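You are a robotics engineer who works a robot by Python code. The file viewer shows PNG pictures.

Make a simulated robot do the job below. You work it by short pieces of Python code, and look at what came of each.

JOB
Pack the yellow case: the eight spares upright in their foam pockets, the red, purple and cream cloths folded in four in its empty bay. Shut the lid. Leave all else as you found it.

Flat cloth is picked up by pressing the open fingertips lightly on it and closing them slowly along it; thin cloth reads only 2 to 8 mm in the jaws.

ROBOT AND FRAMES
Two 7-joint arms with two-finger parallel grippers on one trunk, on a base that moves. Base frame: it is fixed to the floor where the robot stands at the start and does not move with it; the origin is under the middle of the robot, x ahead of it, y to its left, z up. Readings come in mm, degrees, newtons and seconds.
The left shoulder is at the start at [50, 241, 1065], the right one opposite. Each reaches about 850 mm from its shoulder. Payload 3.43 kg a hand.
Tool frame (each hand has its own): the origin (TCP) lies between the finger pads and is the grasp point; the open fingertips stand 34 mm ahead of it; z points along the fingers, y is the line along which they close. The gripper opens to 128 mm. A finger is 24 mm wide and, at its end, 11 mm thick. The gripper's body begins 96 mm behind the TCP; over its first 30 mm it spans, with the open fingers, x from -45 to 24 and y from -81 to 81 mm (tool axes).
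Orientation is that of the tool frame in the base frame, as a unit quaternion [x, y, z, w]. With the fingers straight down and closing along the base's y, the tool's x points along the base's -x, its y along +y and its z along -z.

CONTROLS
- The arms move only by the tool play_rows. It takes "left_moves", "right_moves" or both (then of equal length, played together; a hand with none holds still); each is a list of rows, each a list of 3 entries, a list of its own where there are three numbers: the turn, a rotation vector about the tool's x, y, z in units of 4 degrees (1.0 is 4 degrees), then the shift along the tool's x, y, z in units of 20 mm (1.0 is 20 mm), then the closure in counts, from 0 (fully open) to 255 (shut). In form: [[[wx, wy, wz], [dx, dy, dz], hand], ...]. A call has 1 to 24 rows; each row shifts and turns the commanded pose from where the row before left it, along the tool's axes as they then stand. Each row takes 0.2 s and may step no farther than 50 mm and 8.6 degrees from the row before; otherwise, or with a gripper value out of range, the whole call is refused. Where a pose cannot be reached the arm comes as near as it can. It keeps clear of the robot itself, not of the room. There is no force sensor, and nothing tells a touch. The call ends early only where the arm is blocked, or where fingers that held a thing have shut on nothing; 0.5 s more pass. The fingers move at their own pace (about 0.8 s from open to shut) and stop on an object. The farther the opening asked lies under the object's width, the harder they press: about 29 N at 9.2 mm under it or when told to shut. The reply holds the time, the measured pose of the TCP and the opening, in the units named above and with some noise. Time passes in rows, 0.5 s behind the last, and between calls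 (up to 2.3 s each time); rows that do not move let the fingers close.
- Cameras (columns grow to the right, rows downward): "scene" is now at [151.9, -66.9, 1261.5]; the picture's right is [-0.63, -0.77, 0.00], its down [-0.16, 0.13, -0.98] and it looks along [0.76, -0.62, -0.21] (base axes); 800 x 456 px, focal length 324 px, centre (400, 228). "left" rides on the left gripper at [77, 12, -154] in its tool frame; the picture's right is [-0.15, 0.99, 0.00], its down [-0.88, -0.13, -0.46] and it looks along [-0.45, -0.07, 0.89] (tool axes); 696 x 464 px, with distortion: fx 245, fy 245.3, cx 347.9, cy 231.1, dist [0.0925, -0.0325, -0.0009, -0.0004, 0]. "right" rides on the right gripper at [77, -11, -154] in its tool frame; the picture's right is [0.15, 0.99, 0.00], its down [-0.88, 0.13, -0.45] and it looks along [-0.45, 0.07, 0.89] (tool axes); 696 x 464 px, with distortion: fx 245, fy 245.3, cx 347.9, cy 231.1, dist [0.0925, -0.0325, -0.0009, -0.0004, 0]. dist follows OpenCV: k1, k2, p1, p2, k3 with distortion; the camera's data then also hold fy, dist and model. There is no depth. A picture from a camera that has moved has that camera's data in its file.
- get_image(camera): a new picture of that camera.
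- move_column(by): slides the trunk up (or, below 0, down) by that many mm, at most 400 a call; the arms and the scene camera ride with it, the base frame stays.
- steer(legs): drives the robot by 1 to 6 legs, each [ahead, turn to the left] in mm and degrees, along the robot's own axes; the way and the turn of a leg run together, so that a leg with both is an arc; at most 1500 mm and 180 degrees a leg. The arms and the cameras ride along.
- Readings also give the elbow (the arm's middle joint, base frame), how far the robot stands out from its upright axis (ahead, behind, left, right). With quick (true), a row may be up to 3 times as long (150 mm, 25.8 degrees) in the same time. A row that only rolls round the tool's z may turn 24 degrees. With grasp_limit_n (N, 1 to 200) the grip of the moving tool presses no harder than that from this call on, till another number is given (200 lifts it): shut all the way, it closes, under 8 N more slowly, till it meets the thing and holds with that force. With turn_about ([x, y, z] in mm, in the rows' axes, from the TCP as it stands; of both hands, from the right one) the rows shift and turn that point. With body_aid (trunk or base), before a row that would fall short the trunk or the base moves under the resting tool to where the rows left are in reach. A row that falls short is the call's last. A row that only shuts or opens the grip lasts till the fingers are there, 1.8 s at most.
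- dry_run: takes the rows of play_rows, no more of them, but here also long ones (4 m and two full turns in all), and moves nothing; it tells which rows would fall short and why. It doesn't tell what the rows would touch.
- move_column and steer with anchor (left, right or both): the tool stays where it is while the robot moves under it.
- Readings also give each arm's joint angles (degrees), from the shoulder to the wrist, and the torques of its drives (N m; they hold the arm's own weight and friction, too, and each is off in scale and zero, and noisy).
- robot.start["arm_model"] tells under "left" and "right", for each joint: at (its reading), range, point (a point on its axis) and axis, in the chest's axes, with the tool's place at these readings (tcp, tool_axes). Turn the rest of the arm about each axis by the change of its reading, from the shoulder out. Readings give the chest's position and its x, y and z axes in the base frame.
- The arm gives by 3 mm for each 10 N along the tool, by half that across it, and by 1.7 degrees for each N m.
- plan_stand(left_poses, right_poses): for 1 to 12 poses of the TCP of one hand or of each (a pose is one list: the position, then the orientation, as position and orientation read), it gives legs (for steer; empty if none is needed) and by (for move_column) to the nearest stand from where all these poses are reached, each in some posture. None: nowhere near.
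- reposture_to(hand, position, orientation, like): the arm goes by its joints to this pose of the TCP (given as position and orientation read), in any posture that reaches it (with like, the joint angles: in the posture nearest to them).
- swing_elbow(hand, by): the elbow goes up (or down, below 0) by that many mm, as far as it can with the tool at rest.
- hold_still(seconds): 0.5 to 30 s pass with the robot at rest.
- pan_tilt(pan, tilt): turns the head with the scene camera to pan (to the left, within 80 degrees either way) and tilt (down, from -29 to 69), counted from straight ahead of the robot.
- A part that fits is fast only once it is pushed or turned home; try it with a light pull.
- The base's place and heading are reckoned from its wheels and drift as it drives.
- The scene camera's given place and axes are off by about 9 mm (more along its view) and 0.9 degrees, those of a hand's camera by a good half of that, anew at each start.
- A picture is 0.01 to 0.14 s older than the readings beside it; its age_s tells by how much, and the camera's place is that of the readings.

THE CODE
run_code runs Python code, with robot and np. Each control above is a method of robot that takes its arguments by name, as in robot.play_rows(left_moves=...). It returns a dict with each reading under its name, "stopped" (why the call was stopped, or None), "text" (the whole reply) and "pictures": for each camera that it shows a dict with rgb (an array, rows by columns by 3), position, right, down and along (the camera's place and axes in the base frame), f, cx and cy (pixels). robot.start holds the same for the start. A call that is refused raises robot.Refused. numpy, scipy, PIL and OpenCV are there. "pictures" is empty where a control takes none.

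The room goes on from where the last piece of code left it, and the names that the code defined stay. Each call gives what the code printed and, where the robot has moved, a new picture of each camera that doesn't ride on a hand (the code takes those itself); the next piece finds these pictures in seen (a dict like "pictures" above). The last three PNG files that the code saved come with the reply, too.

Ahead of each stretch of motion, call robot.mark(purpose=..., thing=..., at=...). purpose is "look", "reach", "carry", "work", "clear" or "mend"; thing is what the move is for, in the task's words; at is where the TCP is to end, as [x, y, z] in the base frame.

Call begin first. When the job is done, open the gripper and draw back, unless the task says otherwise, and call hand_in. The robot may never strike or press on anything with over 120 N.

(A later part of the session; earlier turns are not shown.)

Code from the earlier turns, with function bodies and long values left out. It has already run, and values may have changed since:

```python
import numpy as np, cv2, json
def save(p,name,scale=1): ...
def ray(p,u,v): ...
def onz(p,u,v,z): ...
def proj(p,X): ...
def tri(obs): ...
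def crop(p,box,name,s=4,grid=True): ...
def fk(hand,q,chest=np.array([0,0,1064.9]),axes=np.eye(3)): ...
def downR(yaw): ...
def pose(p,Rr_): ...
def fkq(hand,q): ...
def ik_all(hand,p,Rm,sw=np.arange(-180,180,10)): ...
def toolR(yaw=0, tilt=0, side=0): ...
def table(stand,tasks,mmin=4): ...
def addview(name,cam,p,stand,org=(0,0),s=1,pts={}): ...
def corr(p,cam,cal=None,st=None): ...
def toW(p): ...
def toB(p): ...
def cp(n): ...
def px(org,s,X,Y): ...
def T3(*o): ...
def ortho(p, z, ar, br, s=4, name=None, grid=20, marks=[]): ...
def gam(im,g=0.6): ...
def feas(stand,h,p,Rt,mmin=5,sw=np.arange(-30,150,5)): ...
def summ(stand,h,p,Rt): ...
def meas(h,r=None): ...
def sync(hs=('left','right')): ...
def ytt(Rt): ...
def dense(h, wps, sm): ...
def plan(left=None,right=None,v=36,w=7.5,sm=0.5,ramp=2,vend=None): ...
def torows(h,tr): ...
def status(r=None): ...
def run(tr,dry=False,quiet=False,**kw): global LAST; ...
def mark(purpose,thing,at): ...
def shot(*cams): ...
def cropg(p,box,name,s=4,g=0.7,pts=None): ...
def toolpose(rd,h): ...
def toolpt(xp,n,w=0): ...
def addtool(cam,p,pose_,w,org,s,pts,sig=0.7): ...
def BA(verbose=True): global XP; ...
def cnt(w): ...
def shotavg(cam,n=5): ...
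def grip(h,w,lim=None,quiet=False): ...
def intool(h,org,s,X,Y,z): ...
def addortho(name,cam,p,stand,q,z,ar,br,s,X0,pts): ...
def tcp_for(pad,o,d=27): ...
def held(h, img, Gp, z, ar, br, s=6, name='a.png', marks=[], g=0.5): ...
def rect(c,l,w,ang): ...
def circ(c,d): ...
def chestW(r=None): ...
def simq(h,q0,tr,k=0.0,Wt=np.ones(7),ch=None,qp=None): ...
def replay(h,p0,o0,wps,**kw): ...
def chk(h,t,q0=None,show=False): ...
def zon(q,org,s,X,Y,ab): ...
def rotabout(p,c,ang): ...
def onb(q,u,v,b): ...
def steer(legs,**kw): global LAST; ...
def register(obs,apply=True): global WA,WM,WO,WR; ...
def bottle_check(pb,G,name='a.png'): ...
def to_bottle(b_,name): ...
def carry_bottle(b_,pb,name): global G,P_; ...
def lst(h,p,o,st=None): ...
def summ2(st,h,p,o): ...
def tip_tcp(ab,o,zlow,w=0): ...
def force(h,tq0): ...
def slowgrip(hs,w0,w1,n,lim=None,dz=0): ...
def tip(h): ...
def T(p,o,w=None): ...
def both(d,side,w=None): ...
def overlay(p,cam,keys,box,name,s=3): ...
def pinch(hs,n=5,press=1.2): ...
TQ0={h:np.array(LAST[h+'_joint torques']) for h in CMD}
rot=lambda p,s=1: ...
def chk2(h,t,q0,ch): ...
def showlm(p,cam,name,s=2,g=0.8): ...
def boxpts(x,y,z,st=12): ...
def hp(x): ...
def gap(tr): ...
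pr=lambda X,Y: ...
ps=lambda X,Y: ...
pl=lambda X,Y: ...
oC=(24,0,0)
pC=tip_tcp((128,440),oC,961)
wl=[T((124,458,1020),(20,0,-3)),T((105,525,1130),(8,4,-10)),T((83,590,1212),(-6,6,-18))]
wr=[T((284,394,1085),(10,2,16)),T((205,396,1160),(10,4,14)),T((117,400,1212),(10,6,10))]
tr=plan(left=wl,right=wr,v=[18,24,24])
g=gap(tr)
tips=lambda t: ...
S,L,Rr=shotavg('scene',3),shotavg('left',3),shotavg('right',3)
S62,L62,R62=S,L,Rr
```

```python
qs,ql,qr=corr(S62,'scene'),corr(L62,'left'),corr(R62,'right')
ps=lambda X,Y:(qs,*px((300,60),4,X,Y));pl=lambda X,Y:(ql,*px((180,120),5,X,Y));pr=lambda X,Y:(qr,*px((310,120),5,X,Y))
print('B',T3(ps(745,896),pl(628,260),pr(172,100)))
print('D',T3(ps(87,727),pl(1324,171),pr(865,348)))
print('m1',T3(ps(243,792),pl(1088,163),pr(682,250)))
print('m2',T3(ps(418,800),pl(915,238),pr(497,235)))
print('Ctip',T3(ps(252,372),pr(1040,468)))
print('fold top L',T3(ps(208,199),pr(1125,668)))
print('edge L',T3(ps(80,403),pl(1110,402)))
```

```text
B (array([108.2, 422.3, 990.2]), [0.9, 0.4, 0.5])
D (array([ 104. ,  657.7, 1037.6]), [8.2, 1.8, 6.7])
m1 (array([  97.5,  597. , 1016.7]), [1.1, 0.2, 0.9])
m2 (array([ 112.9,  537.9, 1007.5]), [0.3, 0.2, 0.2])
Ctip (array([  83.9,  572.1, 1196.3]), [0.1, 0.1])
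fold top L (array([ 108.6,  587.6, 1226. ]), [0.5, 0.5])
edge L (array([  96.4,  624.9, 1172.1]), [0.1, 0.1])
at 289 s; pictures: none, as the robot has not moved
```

```python
wr=[T((134,390,1187),(9,6,10)),T((163,390,1146),(8,6,10)),T((223,391,1096),(7,8,9)),T((280,392,1055),(6,10,8))]
wl=[T((106,578,1153),(-6,7,-17)),T((138,578,1112),(-4,9,-16)),T((201,579,1062),(-2,13,-14)),T((260,580,1026),(0,16,-12))]
tr=plan(left=wl,right=wr,v=[14,15,17,17],sm=0.5);chk('right',tr['right']);chk('left',tr['left']);g=gap(tr)
print(np.linalg.norm(tips(tr['left'])-tips(tr['right']),axis=1).round())
if g>25:
    mark('work','cream cloth',wl[-1][0]);run(tr)
    S,L,Rr=shotavg('scene',3),shotavg('left',3),shotavg('right',3);S63,L63,R63=S,L,Rr
    cropg(S,(300,110,580,330),'s.png',4,1.0)
    cropg(L,(0,0,696,464),'l.png',2,1.0)
    a=ortho(corr(S,'scene'),962,(80,340),(360,680),3.5,'o.png')
```

```text
right 19 rows; end q [ 104.   40.  -95.   83.  -83.   82. -128.] margins [49. 63. 52. 43. 81. 15. 44.] elbow b min 69.0 z min 1290.0 end [  66.  105. 1290.] err 0.0
left 19 rows; end q [ 103.    9. -103.   62.  -72.   66. -148.] margins [49. 32. 44. 57. 92. 26. 24.] elbow b min 790.0 z min 1295.0 end [ -71.  790. 1295.] err 0.0
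hand gap [92. 91. 91. 91. 91. 91. 91. 91. 91. 90. 89. 87. 86. 85. 83. 81. 79. 78. 77.]
[193. 193. 192. 192. 193. 193. 193. 193. 193. 193. 193. 192. 192. 192. 192. 192. 191. 191. 191.]
left [ 249.5  588.2 1058. ] [  0.4  16.  -12.1] err [-1.4  1.1  0. ] w 2.2 q [ 103   10 -104   63  -72   66 -147] elb [ -72.  792. 1296.]
right [ 274.8  387.1 1090.2] [ 6.  10.3  8. ] err [0.1 0.4 2. ] w 8.1 q [ 103   40  -94   83  -84   83 -128] elb [  66.  104. 1289.]
t 293.6 chest z 1232.3 stopped None
at 294 s; pictures: scene, s.png, l.png, o.png
```

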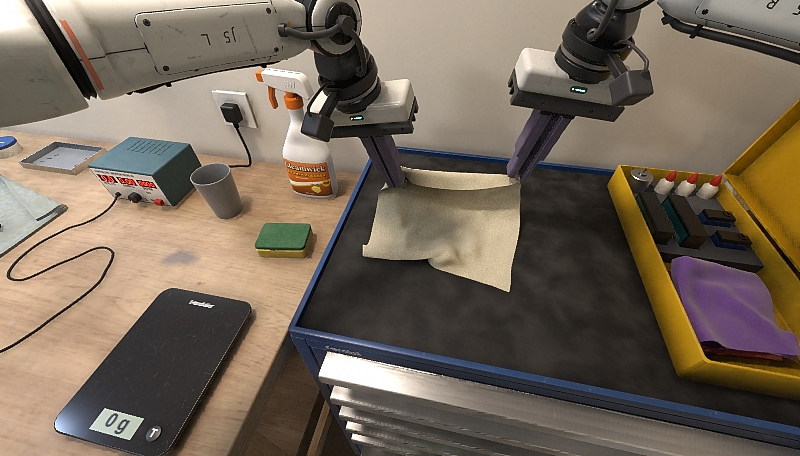

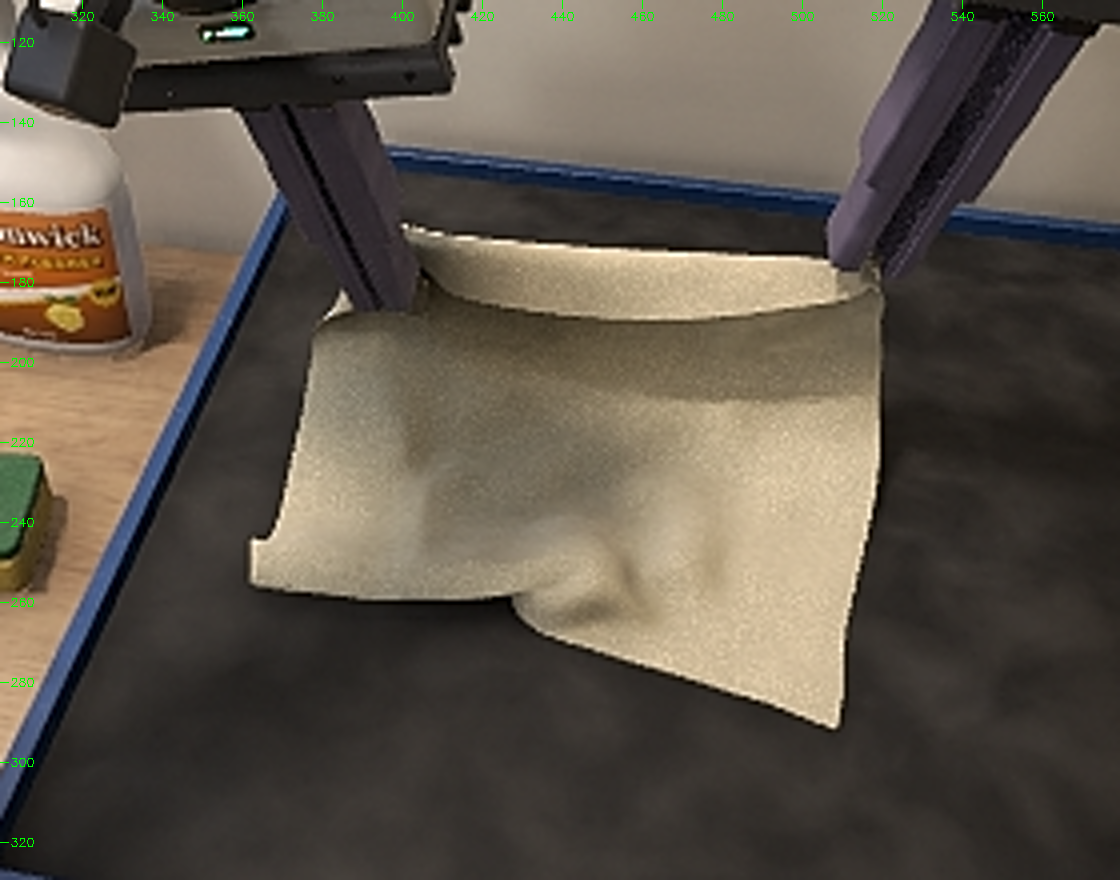

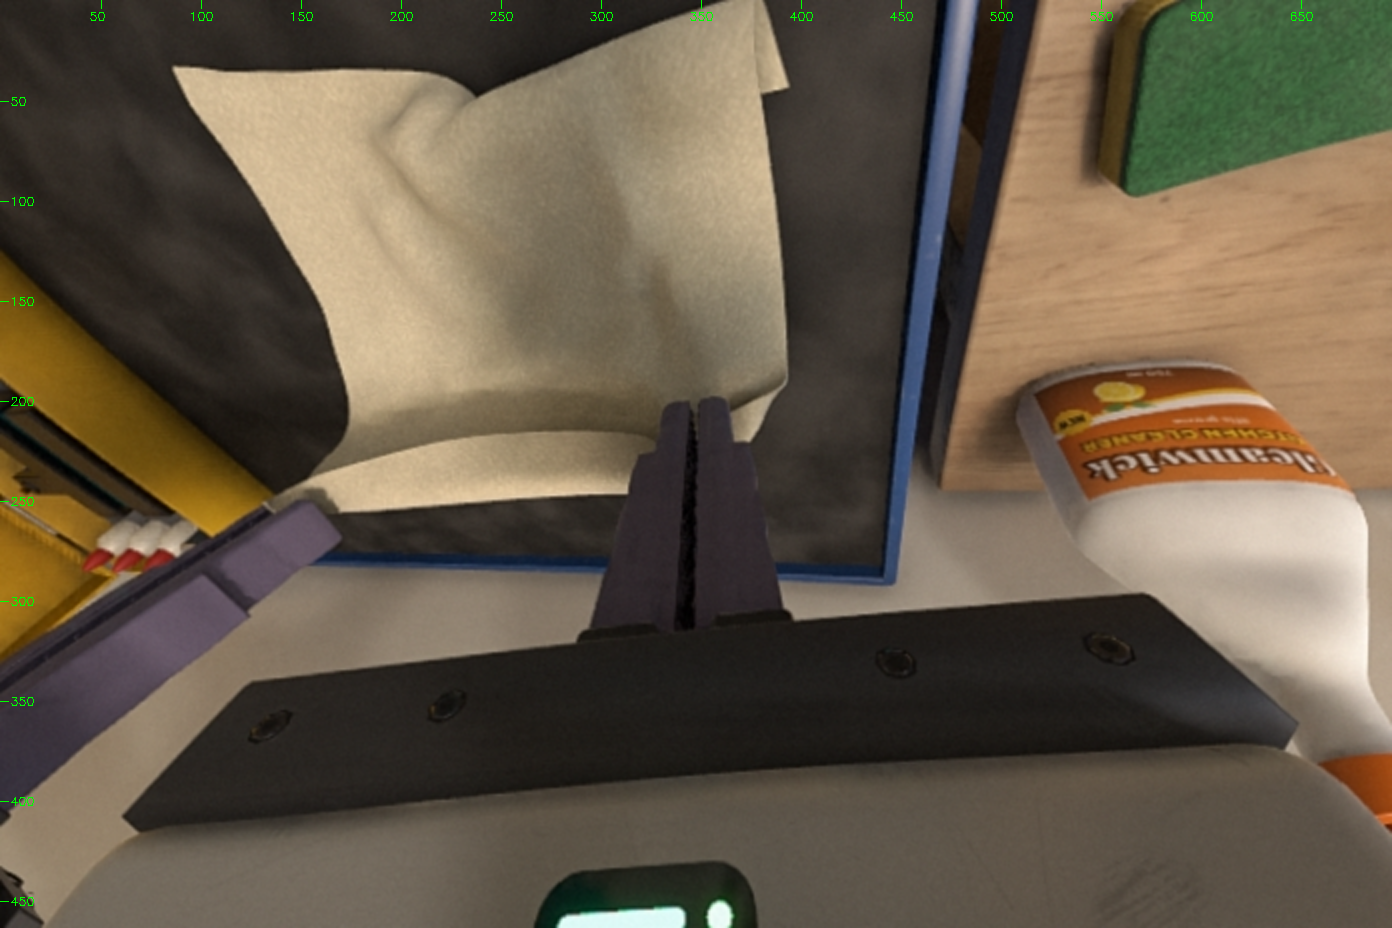

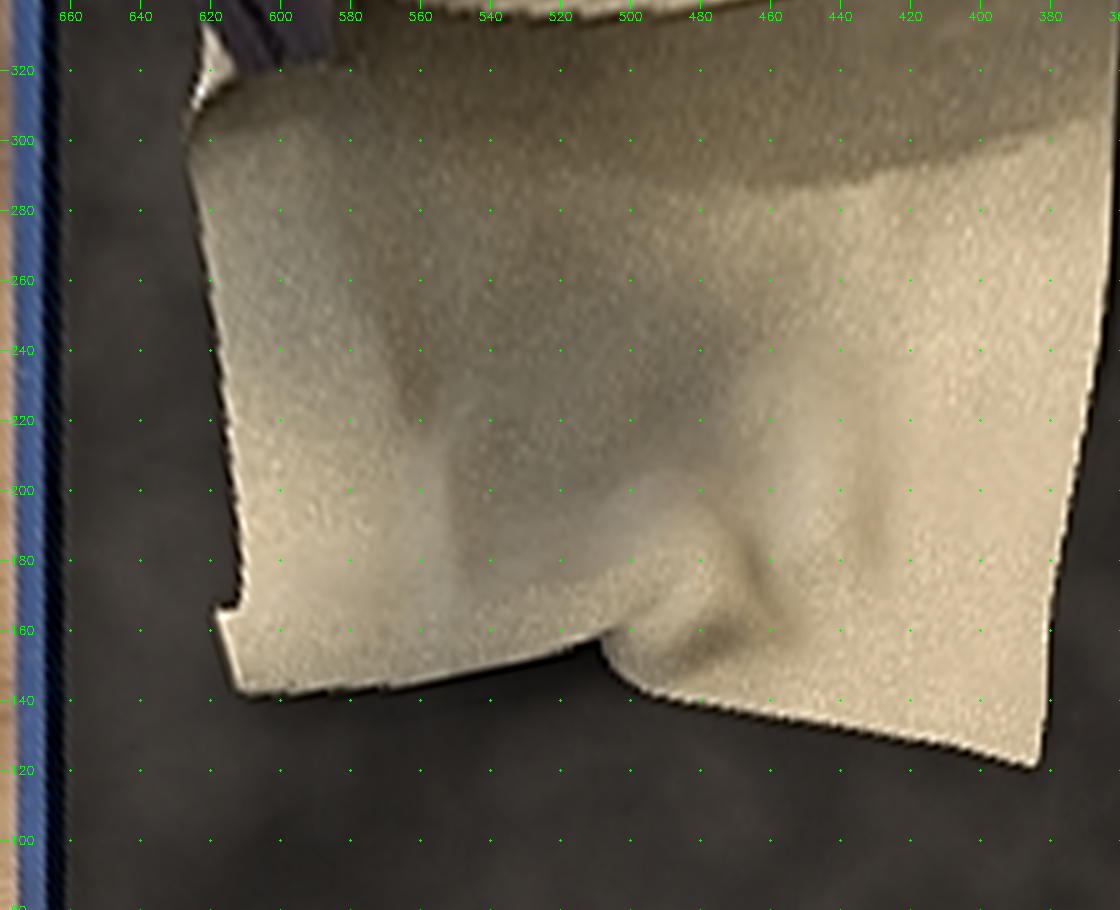

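```python
wr=[T((240,391,1115),(7,8,9)),T((185,390,1185),(8,6,10)),T((126,390,1198),(9,6,10))]
wl=[T((219,579,1086),(-2,13,-14)),T((163,578,1156),(-4,9,-16)),T((104,578,1169),(-6,7,-17))]
tr=plan(left=wl,right=wr,v=[20,20,14],sm=0.5,ramp=3);chk('right',tr['right']);chk('left',tr['left']);g=gap(tr)
print(np.linalg.norm(tips(tr['left'])-tips(tr['right']),axis=1).round())
if g>25:
    mark('mend','cream cloth',wl[-1][0]);run(tr)
    S,L,Rr=shot('scene','left','right')
    cropg(S,(300,90,620,330),'s.png',4,1.0)
    cropg(L,(180,80,480,280),'l.png',4,1.0)
```

```text
right 16 rows; end q [ 120.   45.  -85.  101.  -65.   99. -112.] margins [50. 63. 53. 43. 81. 16. 44.] elbow b min 71.0 z min 1290.0 end [  31.   71. 1349.] err 0.0
left 16 rows; end q [ 118.   25.  -94.   85.  -57.   84. -141.] margins [52. 33. 44. 59. 92. 31. 24.] elbow b min 791.0 z min 1298.0 end [-138.  857. 1366.] err 0.0
hand gap [78. 79. 80. 82. 83. 85. 86. 87. 88. 89. 89. 89. 89. 90. 90. 90.]
[191. 191. 191. 191. 191. 191. 191. 191. 191. 191. 191. 191. 191. 191. 191. 191.]
left [  99.9  589.5 1201.9] [ -5.5   7.  -17. ] err [-1.2  1.2  0.6] w 2.2 q [ 118   25  -94   86  -56   83 -141] elb [-140.  857. 1368.]
right [ 122.9  384.3 1232.9] [9.1 6.1 9.7] err [-0.5  0.7  1.6] w 8.1 q [ 121   45  -86  101  -64   99 -112] elb [  30.   73. 1352.]
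t 297.1 chest z 1231.3 stopped None
at 299 s; pictures: scene, s.png, l.png
```

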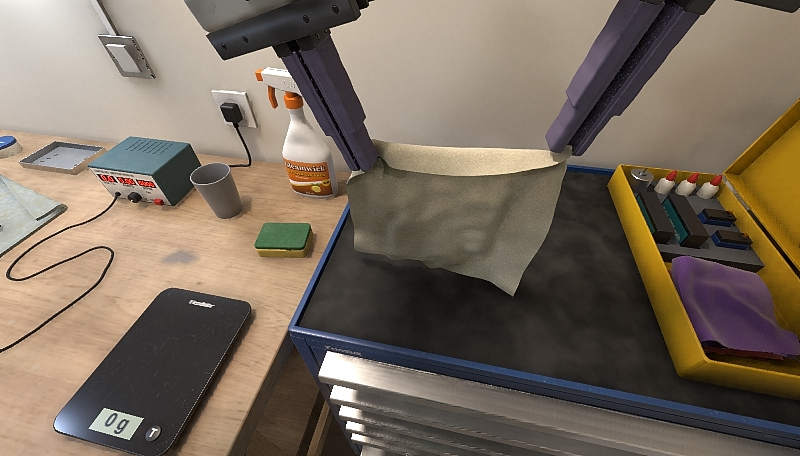

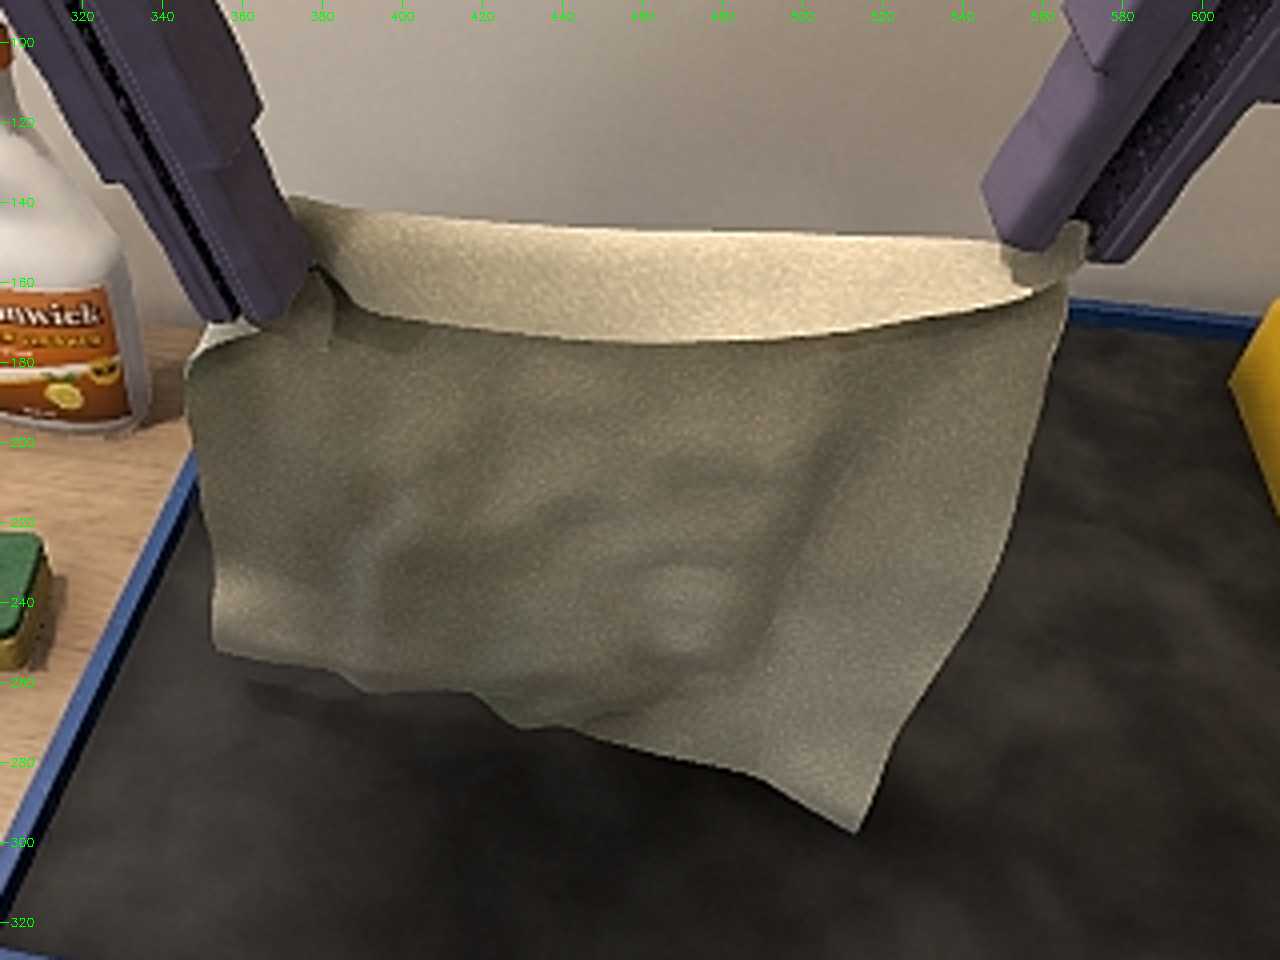

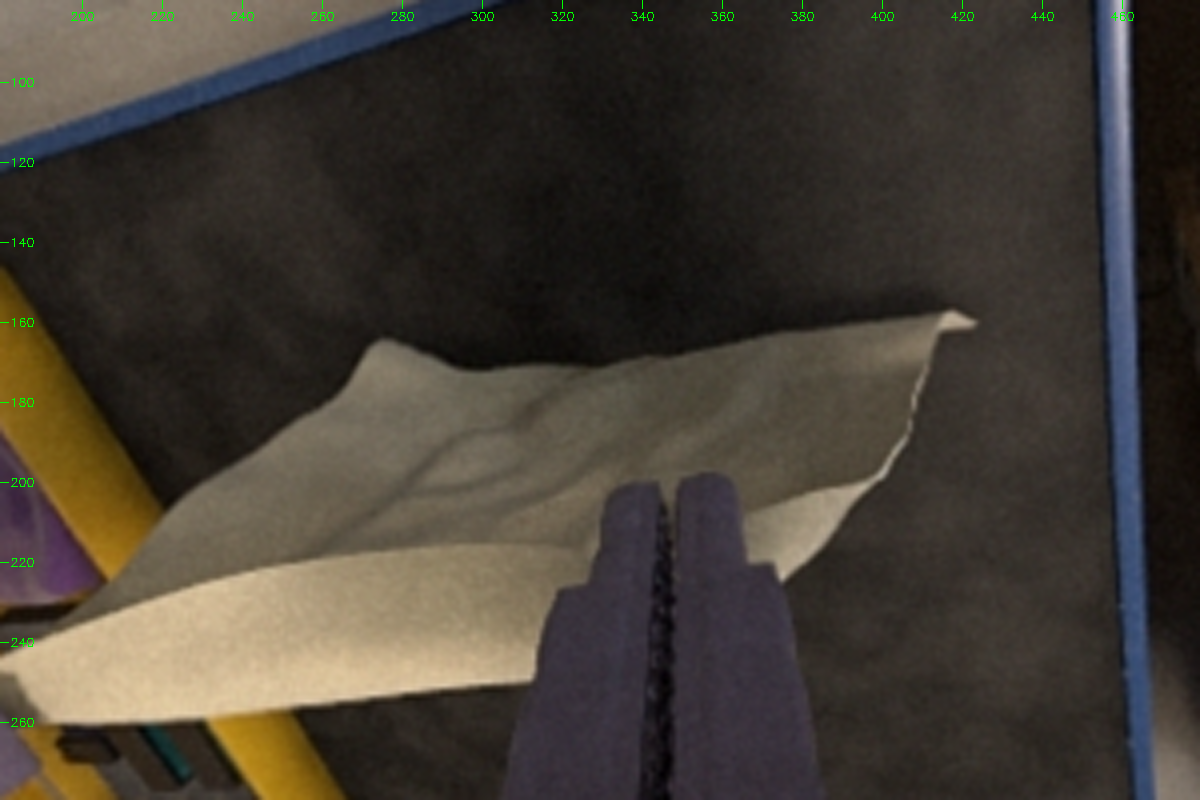

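```python
S,L,Rr=shotavg('scene',5),shotavg('left',5),shotavg('right',5);S64,L64,R64=S,L,Rr
cropg(S,(340,210,540,310),'s.png',7,0.8)
cropg(L,(250,140,450,220),'l.png',7,0.8)
cropg(Rr,(320,120,520,220),'r.png',7,0.8)
```

```text
at 299 s; pictures: s.png, l.png, r.png
```

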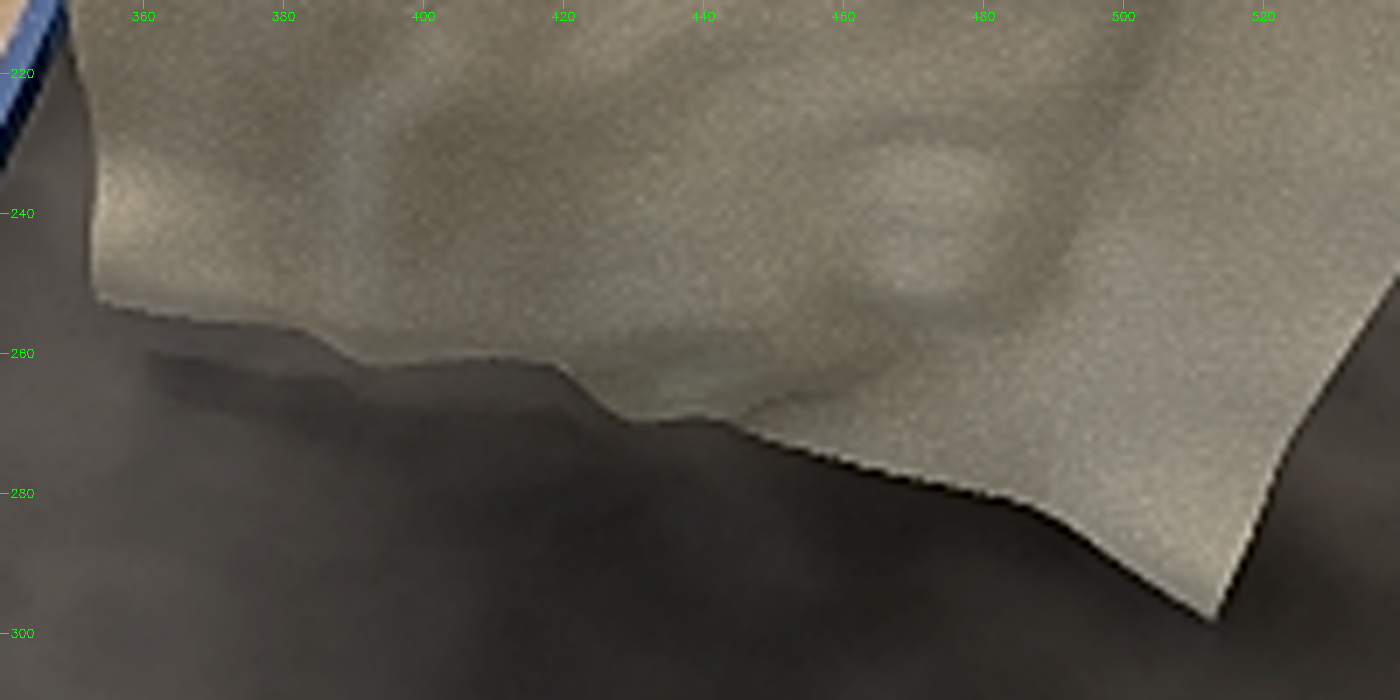

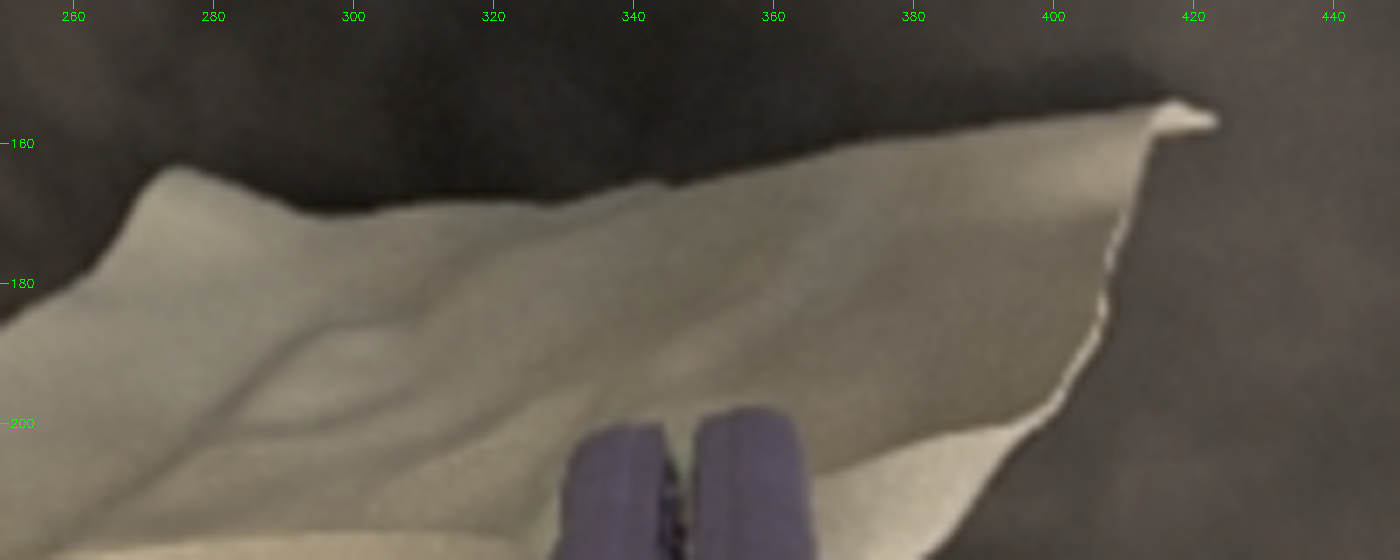

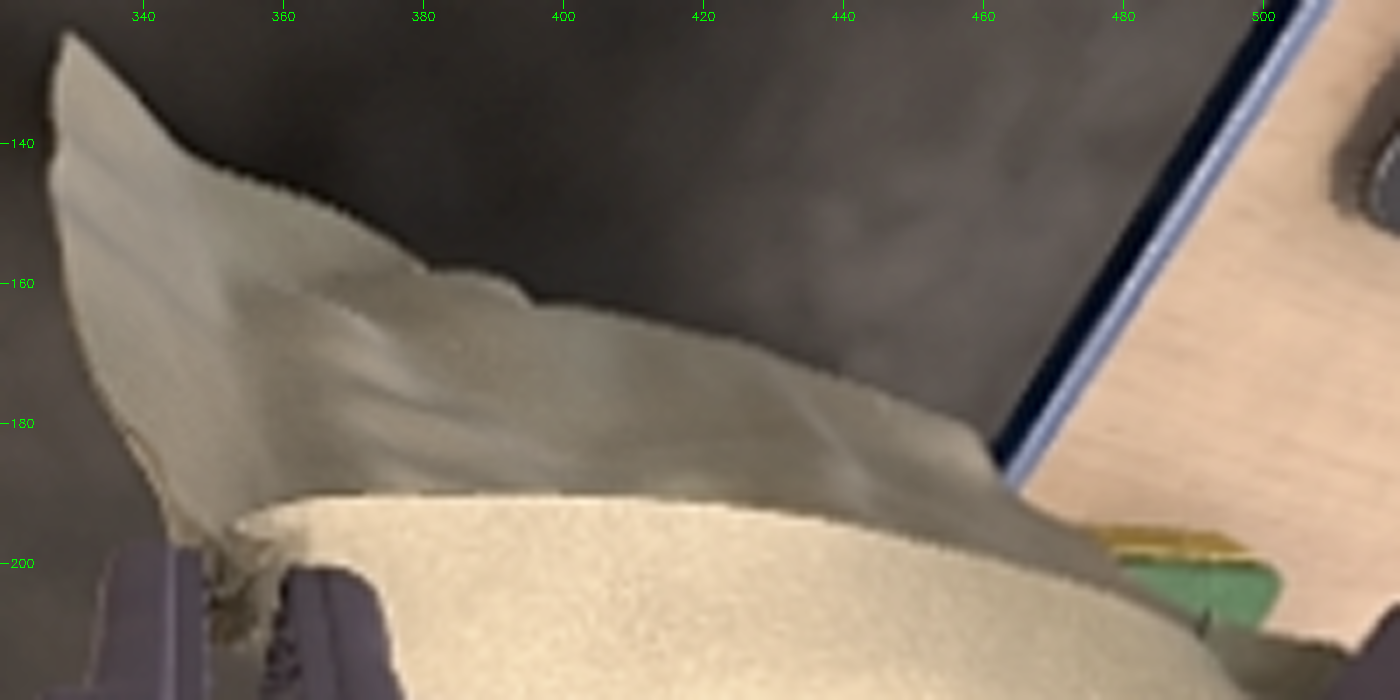

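```python
qs,ql,qr=corr(S64,'scene'),corr(L64,'left'),corr(R64,'right')
ps=lambda X,Y:(qs,*px((340,210),7,X,Y));pl=lambda X,Y:(ql,*px((250,140),7,X,Y));pr=lambda X,Y:(qr,*px((320,120),7,X,Y))
print('B',T3(ps(1215,620),pl(175,165),pr(70,32)))
print('D',T3(ps(97,300),pl(1218,122)))
for Y in (220,240,260,280): print('crease',Y,T3(ps(91,Y),pl(1172,99),pr(965,422)))
print('m2',T3(ps(632,424),pl(650,180),pr(480,270)))
print('m3',T3(ps(1030,505),pl(325,217),pr(195,155)))
```

```text
B (array([101.9, 383. , 976.6]), [1.4, 0.8, 2.1])
D (array([135.6, 623. , 974.4]), [0.1, 0.1])
crease 220 (array([ 121.2,  616.2, 1010.3]), [5.6, 4.1, 3.7])
crease 240 (array([ 121.1,  616.7, 1007.2]), [3.5, 2.9, 2.1])
crease 260 (array([ 121. ,  617.1, 1004.1]), [1.5, 1.6, 0.4])
crease 280 (array([ 121. ,  617.5, 1001.1]), [1.3, 0.3, 1.3])
m2 (array([127.9, 499.1, 969.2]), [2.9, 0.6, 2.4])
m3 (array([119.6, 418.3, 977.9]), [0.4, 0.2, 0.3])
at 299 s; pictures: none, as the robot has not moved
```

```python
wr=[T((148,390,1180),(9,6,10)),T((198,390,1170),(8,7,10)),T((228,391,1152),(8,7,9))]
wl=[T((126,578,1149),(-5,8,-16)),T((176,578,1140),(-3,11,-15)),T((207,578,1122),(-2,13,-14))]
tr=plan(left=wl,right=wr,v=[16,20,18],sm=0.35,ramp=1);chk('right',tr['right']);chk('left',tr['left']);g=gap(tr)
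print(np.linalg.norm(tips(tr['left'])-tips(tr['right']),axis=1).round())
if g>25:
    mark('work','cream cloth',wl[-1][0]);run(tr)
    S,L,Rr=shotavg('scene',2),shotavg('left',2),shotavg('right',2)
    cropg(S,(300,90,620,330),'s.png',4,0.9)
    cropg(L,(140,40,480,280),'l.png',4,0.9)
```

```text
right 8 rows; end q [ 113.   40.  -91.   84.  -74.   94. -126.] margins [50. 63. 56. 43. 90. 17. 46.] elbow b min 71.0 z min 1330.0 end [  52.   99. 1330.] err 0.0
left 8 rows; end q [ 112.   15.  -99.   69.  -65.   76. -146.] margins [52. 38. 48. 59. 99. 32. 26.] elbow b min 812.0 z min 1344.0 end [ -98.  812. 1344.] err 0.0
hand gap [89. 89. 89. 88. 88. 87. 84. 83.]
[192. 192. 192. 192. 192. 191. 191. 191.]
left [ 198.5  588.  1154.4] [ -1.9  12.9 -14.2] err [-1.4  1.5  0.3] w 2.2 q [ 112   15  -98   70  -65   77 -146] elb [ -98.  814. 1342.]
right [ 224.1  385.5 1186.9] [7.8 7.1 8.8] err [-0.6  0.3  1.6] w 8.1 q [ 114   40  -91   84  -74   94 -126] elb [  52.  100. 1332.]
t 301.4 chest z 1231.4 stopped None
at 302 s; pictures: scene, s.png, l.png
```

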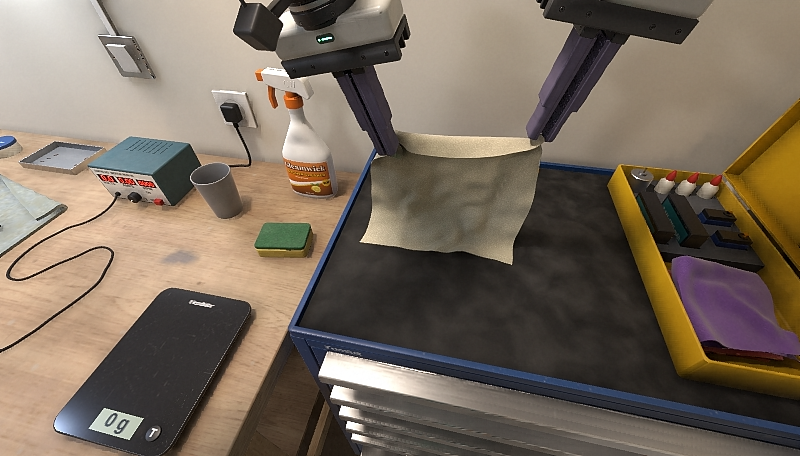

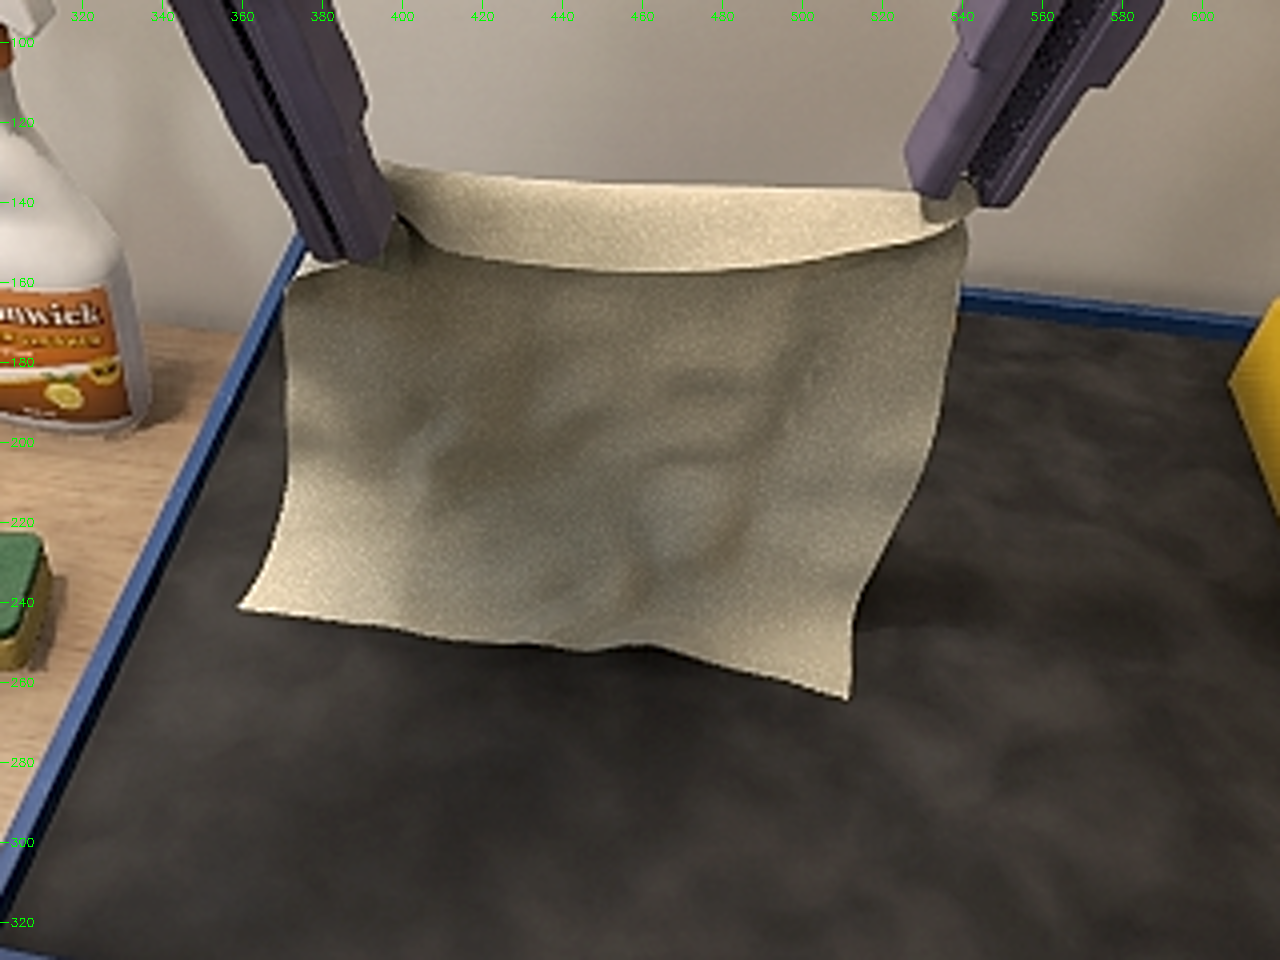

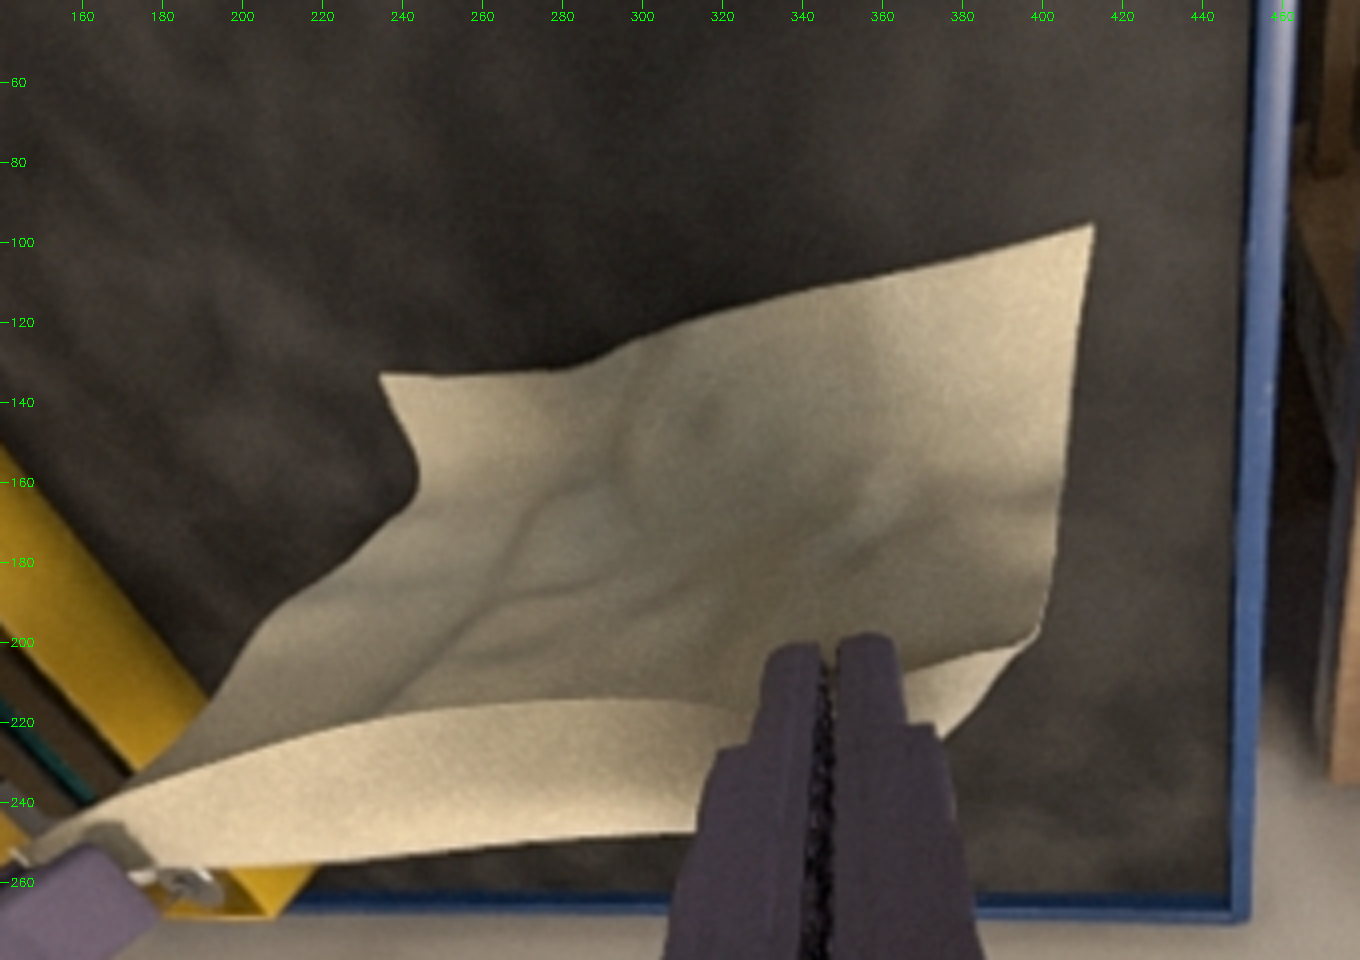

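```python
qs,ql=corr(S,'scene'),corr(L,'left')
print('D',T3((qs,*px((300,90),4,237,608)),(ql,*px((140,40),4,1094,223))),toW(onz(qs,*px((300,90),4,237,608),962)))
print('B',T3((qs,*px((300,90),4,850,699)),(ql,*px((140,40),4,379,373))),toW(onz(qs,*px((300,90),4,850,699),962)))
print(toW(onz(qs,*px((300,90),4,650,645),962)))
for yl,tl_,sl in ((-20,12,-10),(-24,16,-8),(-24,20,-6)):
    wr=[T((268,391,1110),(7,9,9)),T((296,392,1074),(6,10,8)),T((255,391,1034),(6,9,8)),T((205,391,992),(6,7,8))]
    wl=[T((250,579,1081),(-2,15,-13)),T((283,580,1046),(-2,18,-12)),T((252,582,1015),(-10,16,-12)),T((215,585,985),(yl,tl_,sl))]
    tr=plan(left=wl,right=wr,v=[18,16,16,14],sm=0.45);chk('right',tr['right']);chk('left',tr['left']);g=gap(tr)
print(np.linalg.norm(tips(tr['left'])-tips(tr['right']),axis=1).round())
```

```text
D (array([169.3, 625.8, 962. ]), [0.1, 0.1]) [169.3020333  625.79754148 962.        ]
B (array([173.1, 378.2, 961.1]), [0.4, 0.4]) [172.70604474 378.17354891 962.        ]
[184.2526269  456.39411397 962.        ]
right 17 rows; end q [ 100.   46.  -99.  101.  -86.   77. -116.] margins [57. 61. 48. 43. 78. 21. 41.] elbow b min 75.0 z min 1269.0 end [  56.   75. 1269.] err 0.0
left 17 rows; end q [  99.   13. -103.   66.  -71.   70. -167.] margins [59. 30. 44. 53. 93. 39.  5.] elbow b min 777.0 z min 1274.0 end [ -74.  807. 1274.] err 0.0
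hand gap [83. 83. 82. 82. 81. 79. 78. 77. 77. 78. 78. 77. 76. 74. 73. 73. 72.]
right 17 rows; end q [ 100.   46.  -99.  101.  -86.   77. -116.] margins [57. 61. 48. 43. 78. 21. 41.] elbow b min 75.0 z min 1269.0 end [  56.   75. 1269.] err 0.0
left 17 rows; end q [  99.   15. -103.   72.  -74.   65. -167.] margins [59. 30. 44. 53. 90. 39.  5.] elbow b min 777.0 z min 1276.0 end [ -82.  821. 1276.] err 0.0
hand gap [83. 83. 82. 82. 81. 79. 78. 77. 77. 78. 78. 77. 76. 75. 74. 74. 74.]
right 17 rows; end q [ 100.   46.  -99.  101.  -86.   77. -116.] margins [57. 61. 48. 43. 78. 21. 41.] elbow b min 75.0 z min 1269.0 end [  56.   75. 1269.] err 0.0
left 17 rows; end q [ 100.   18. -105.   79.  -78.   60. -163.] margins [59. 30. 42. 53. 86. 39.  9.] elbow b min 777.0 z min 1281.0 end [ -90.  834. 1281.] err 0.0
hand gap [83. 83. 82. 82. 81. 79. 78. 77. 77. 78. 78. 77. 75. 74. 74. 74. 74.]
[191. 191. 191. 191. 191. 191. 191. 191. 191. 191. 192. 192. 193. 193. 194. 194. 194.]
at 302 s; pictures: none, as the robot has not moved
```

```python
wr=[T((270,391,1110),(7,9,9)),T((300,392,1072),(6,10,8)),T((256,391,1032),(6,9,8)),T((210,391,990),(6,7,8))]
wl=[T((252,579,1081),(-2,15,-13)),T((288,580,1044),(-2,18,-12)),T((256,582,1014),(-10,18,-11)),T((220,585,985),(-22,19,-7))]
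tr=plan(left=wl,right=wr,v=[18,16,16,14],sm=0.45);chk('right',tr['right']);chk('left',tr['left']);g=gap(tr)
mark('work','cream cloth',wl[-1][0]);run(tr)
S,L,Rr=shotavg('scene',3),shotavg('left',3),shotavg('right',3)
cropg(S,(330,150,570,300),'s.png',6,1.0)
cropg(L,(100,60,500,320),'l.png',3,1.0)
cropg(Rr,(260,80,660,340),'r.png',3,1.0)
```

```text
right 17 rows; end q [ 100.   46.  -99.  100.  -86.   77. -117.] margins [57. 61. 48. 44. 78. 21. 40.] elbow b min 77.0 z min 1268.0 end [  57.   77. 1268.] err 0.0
left 17 rows; end q [ 100.   17. -105.   76.  -77.   61. -163.] margins [59. 29. 42. 51. 87. 39.  9.] elbow b min 773.0 z min 1280.0 end [ -86.  828. 1280.] err 0.0
hand gap [83. 83. 82. 82. 81. 80. 78. 77. 77. 77. 76. 76. 75. 74. 74. 74. 74.]
left [ 210.2  593.8 1017.4] [-21.7  18.8  -7.3] err [-1.1  0.9  0.5] w 2.2 q [ 100   17 -105   76  -76   61 -163] elb [ -87.  829. 1281.]
right [ 206.9  386.4 1024.8] [6.2 7.2 7.8] err [0.4 0.6 1.4] w 8.1 q [ 100   45  -99  100  -86   77 -117] elb [  58.   78. 1269.]
t 305.8 chest z 1232.3 stopped None
at 306 s; pictures: scene, s.png, l.png, r.png
```

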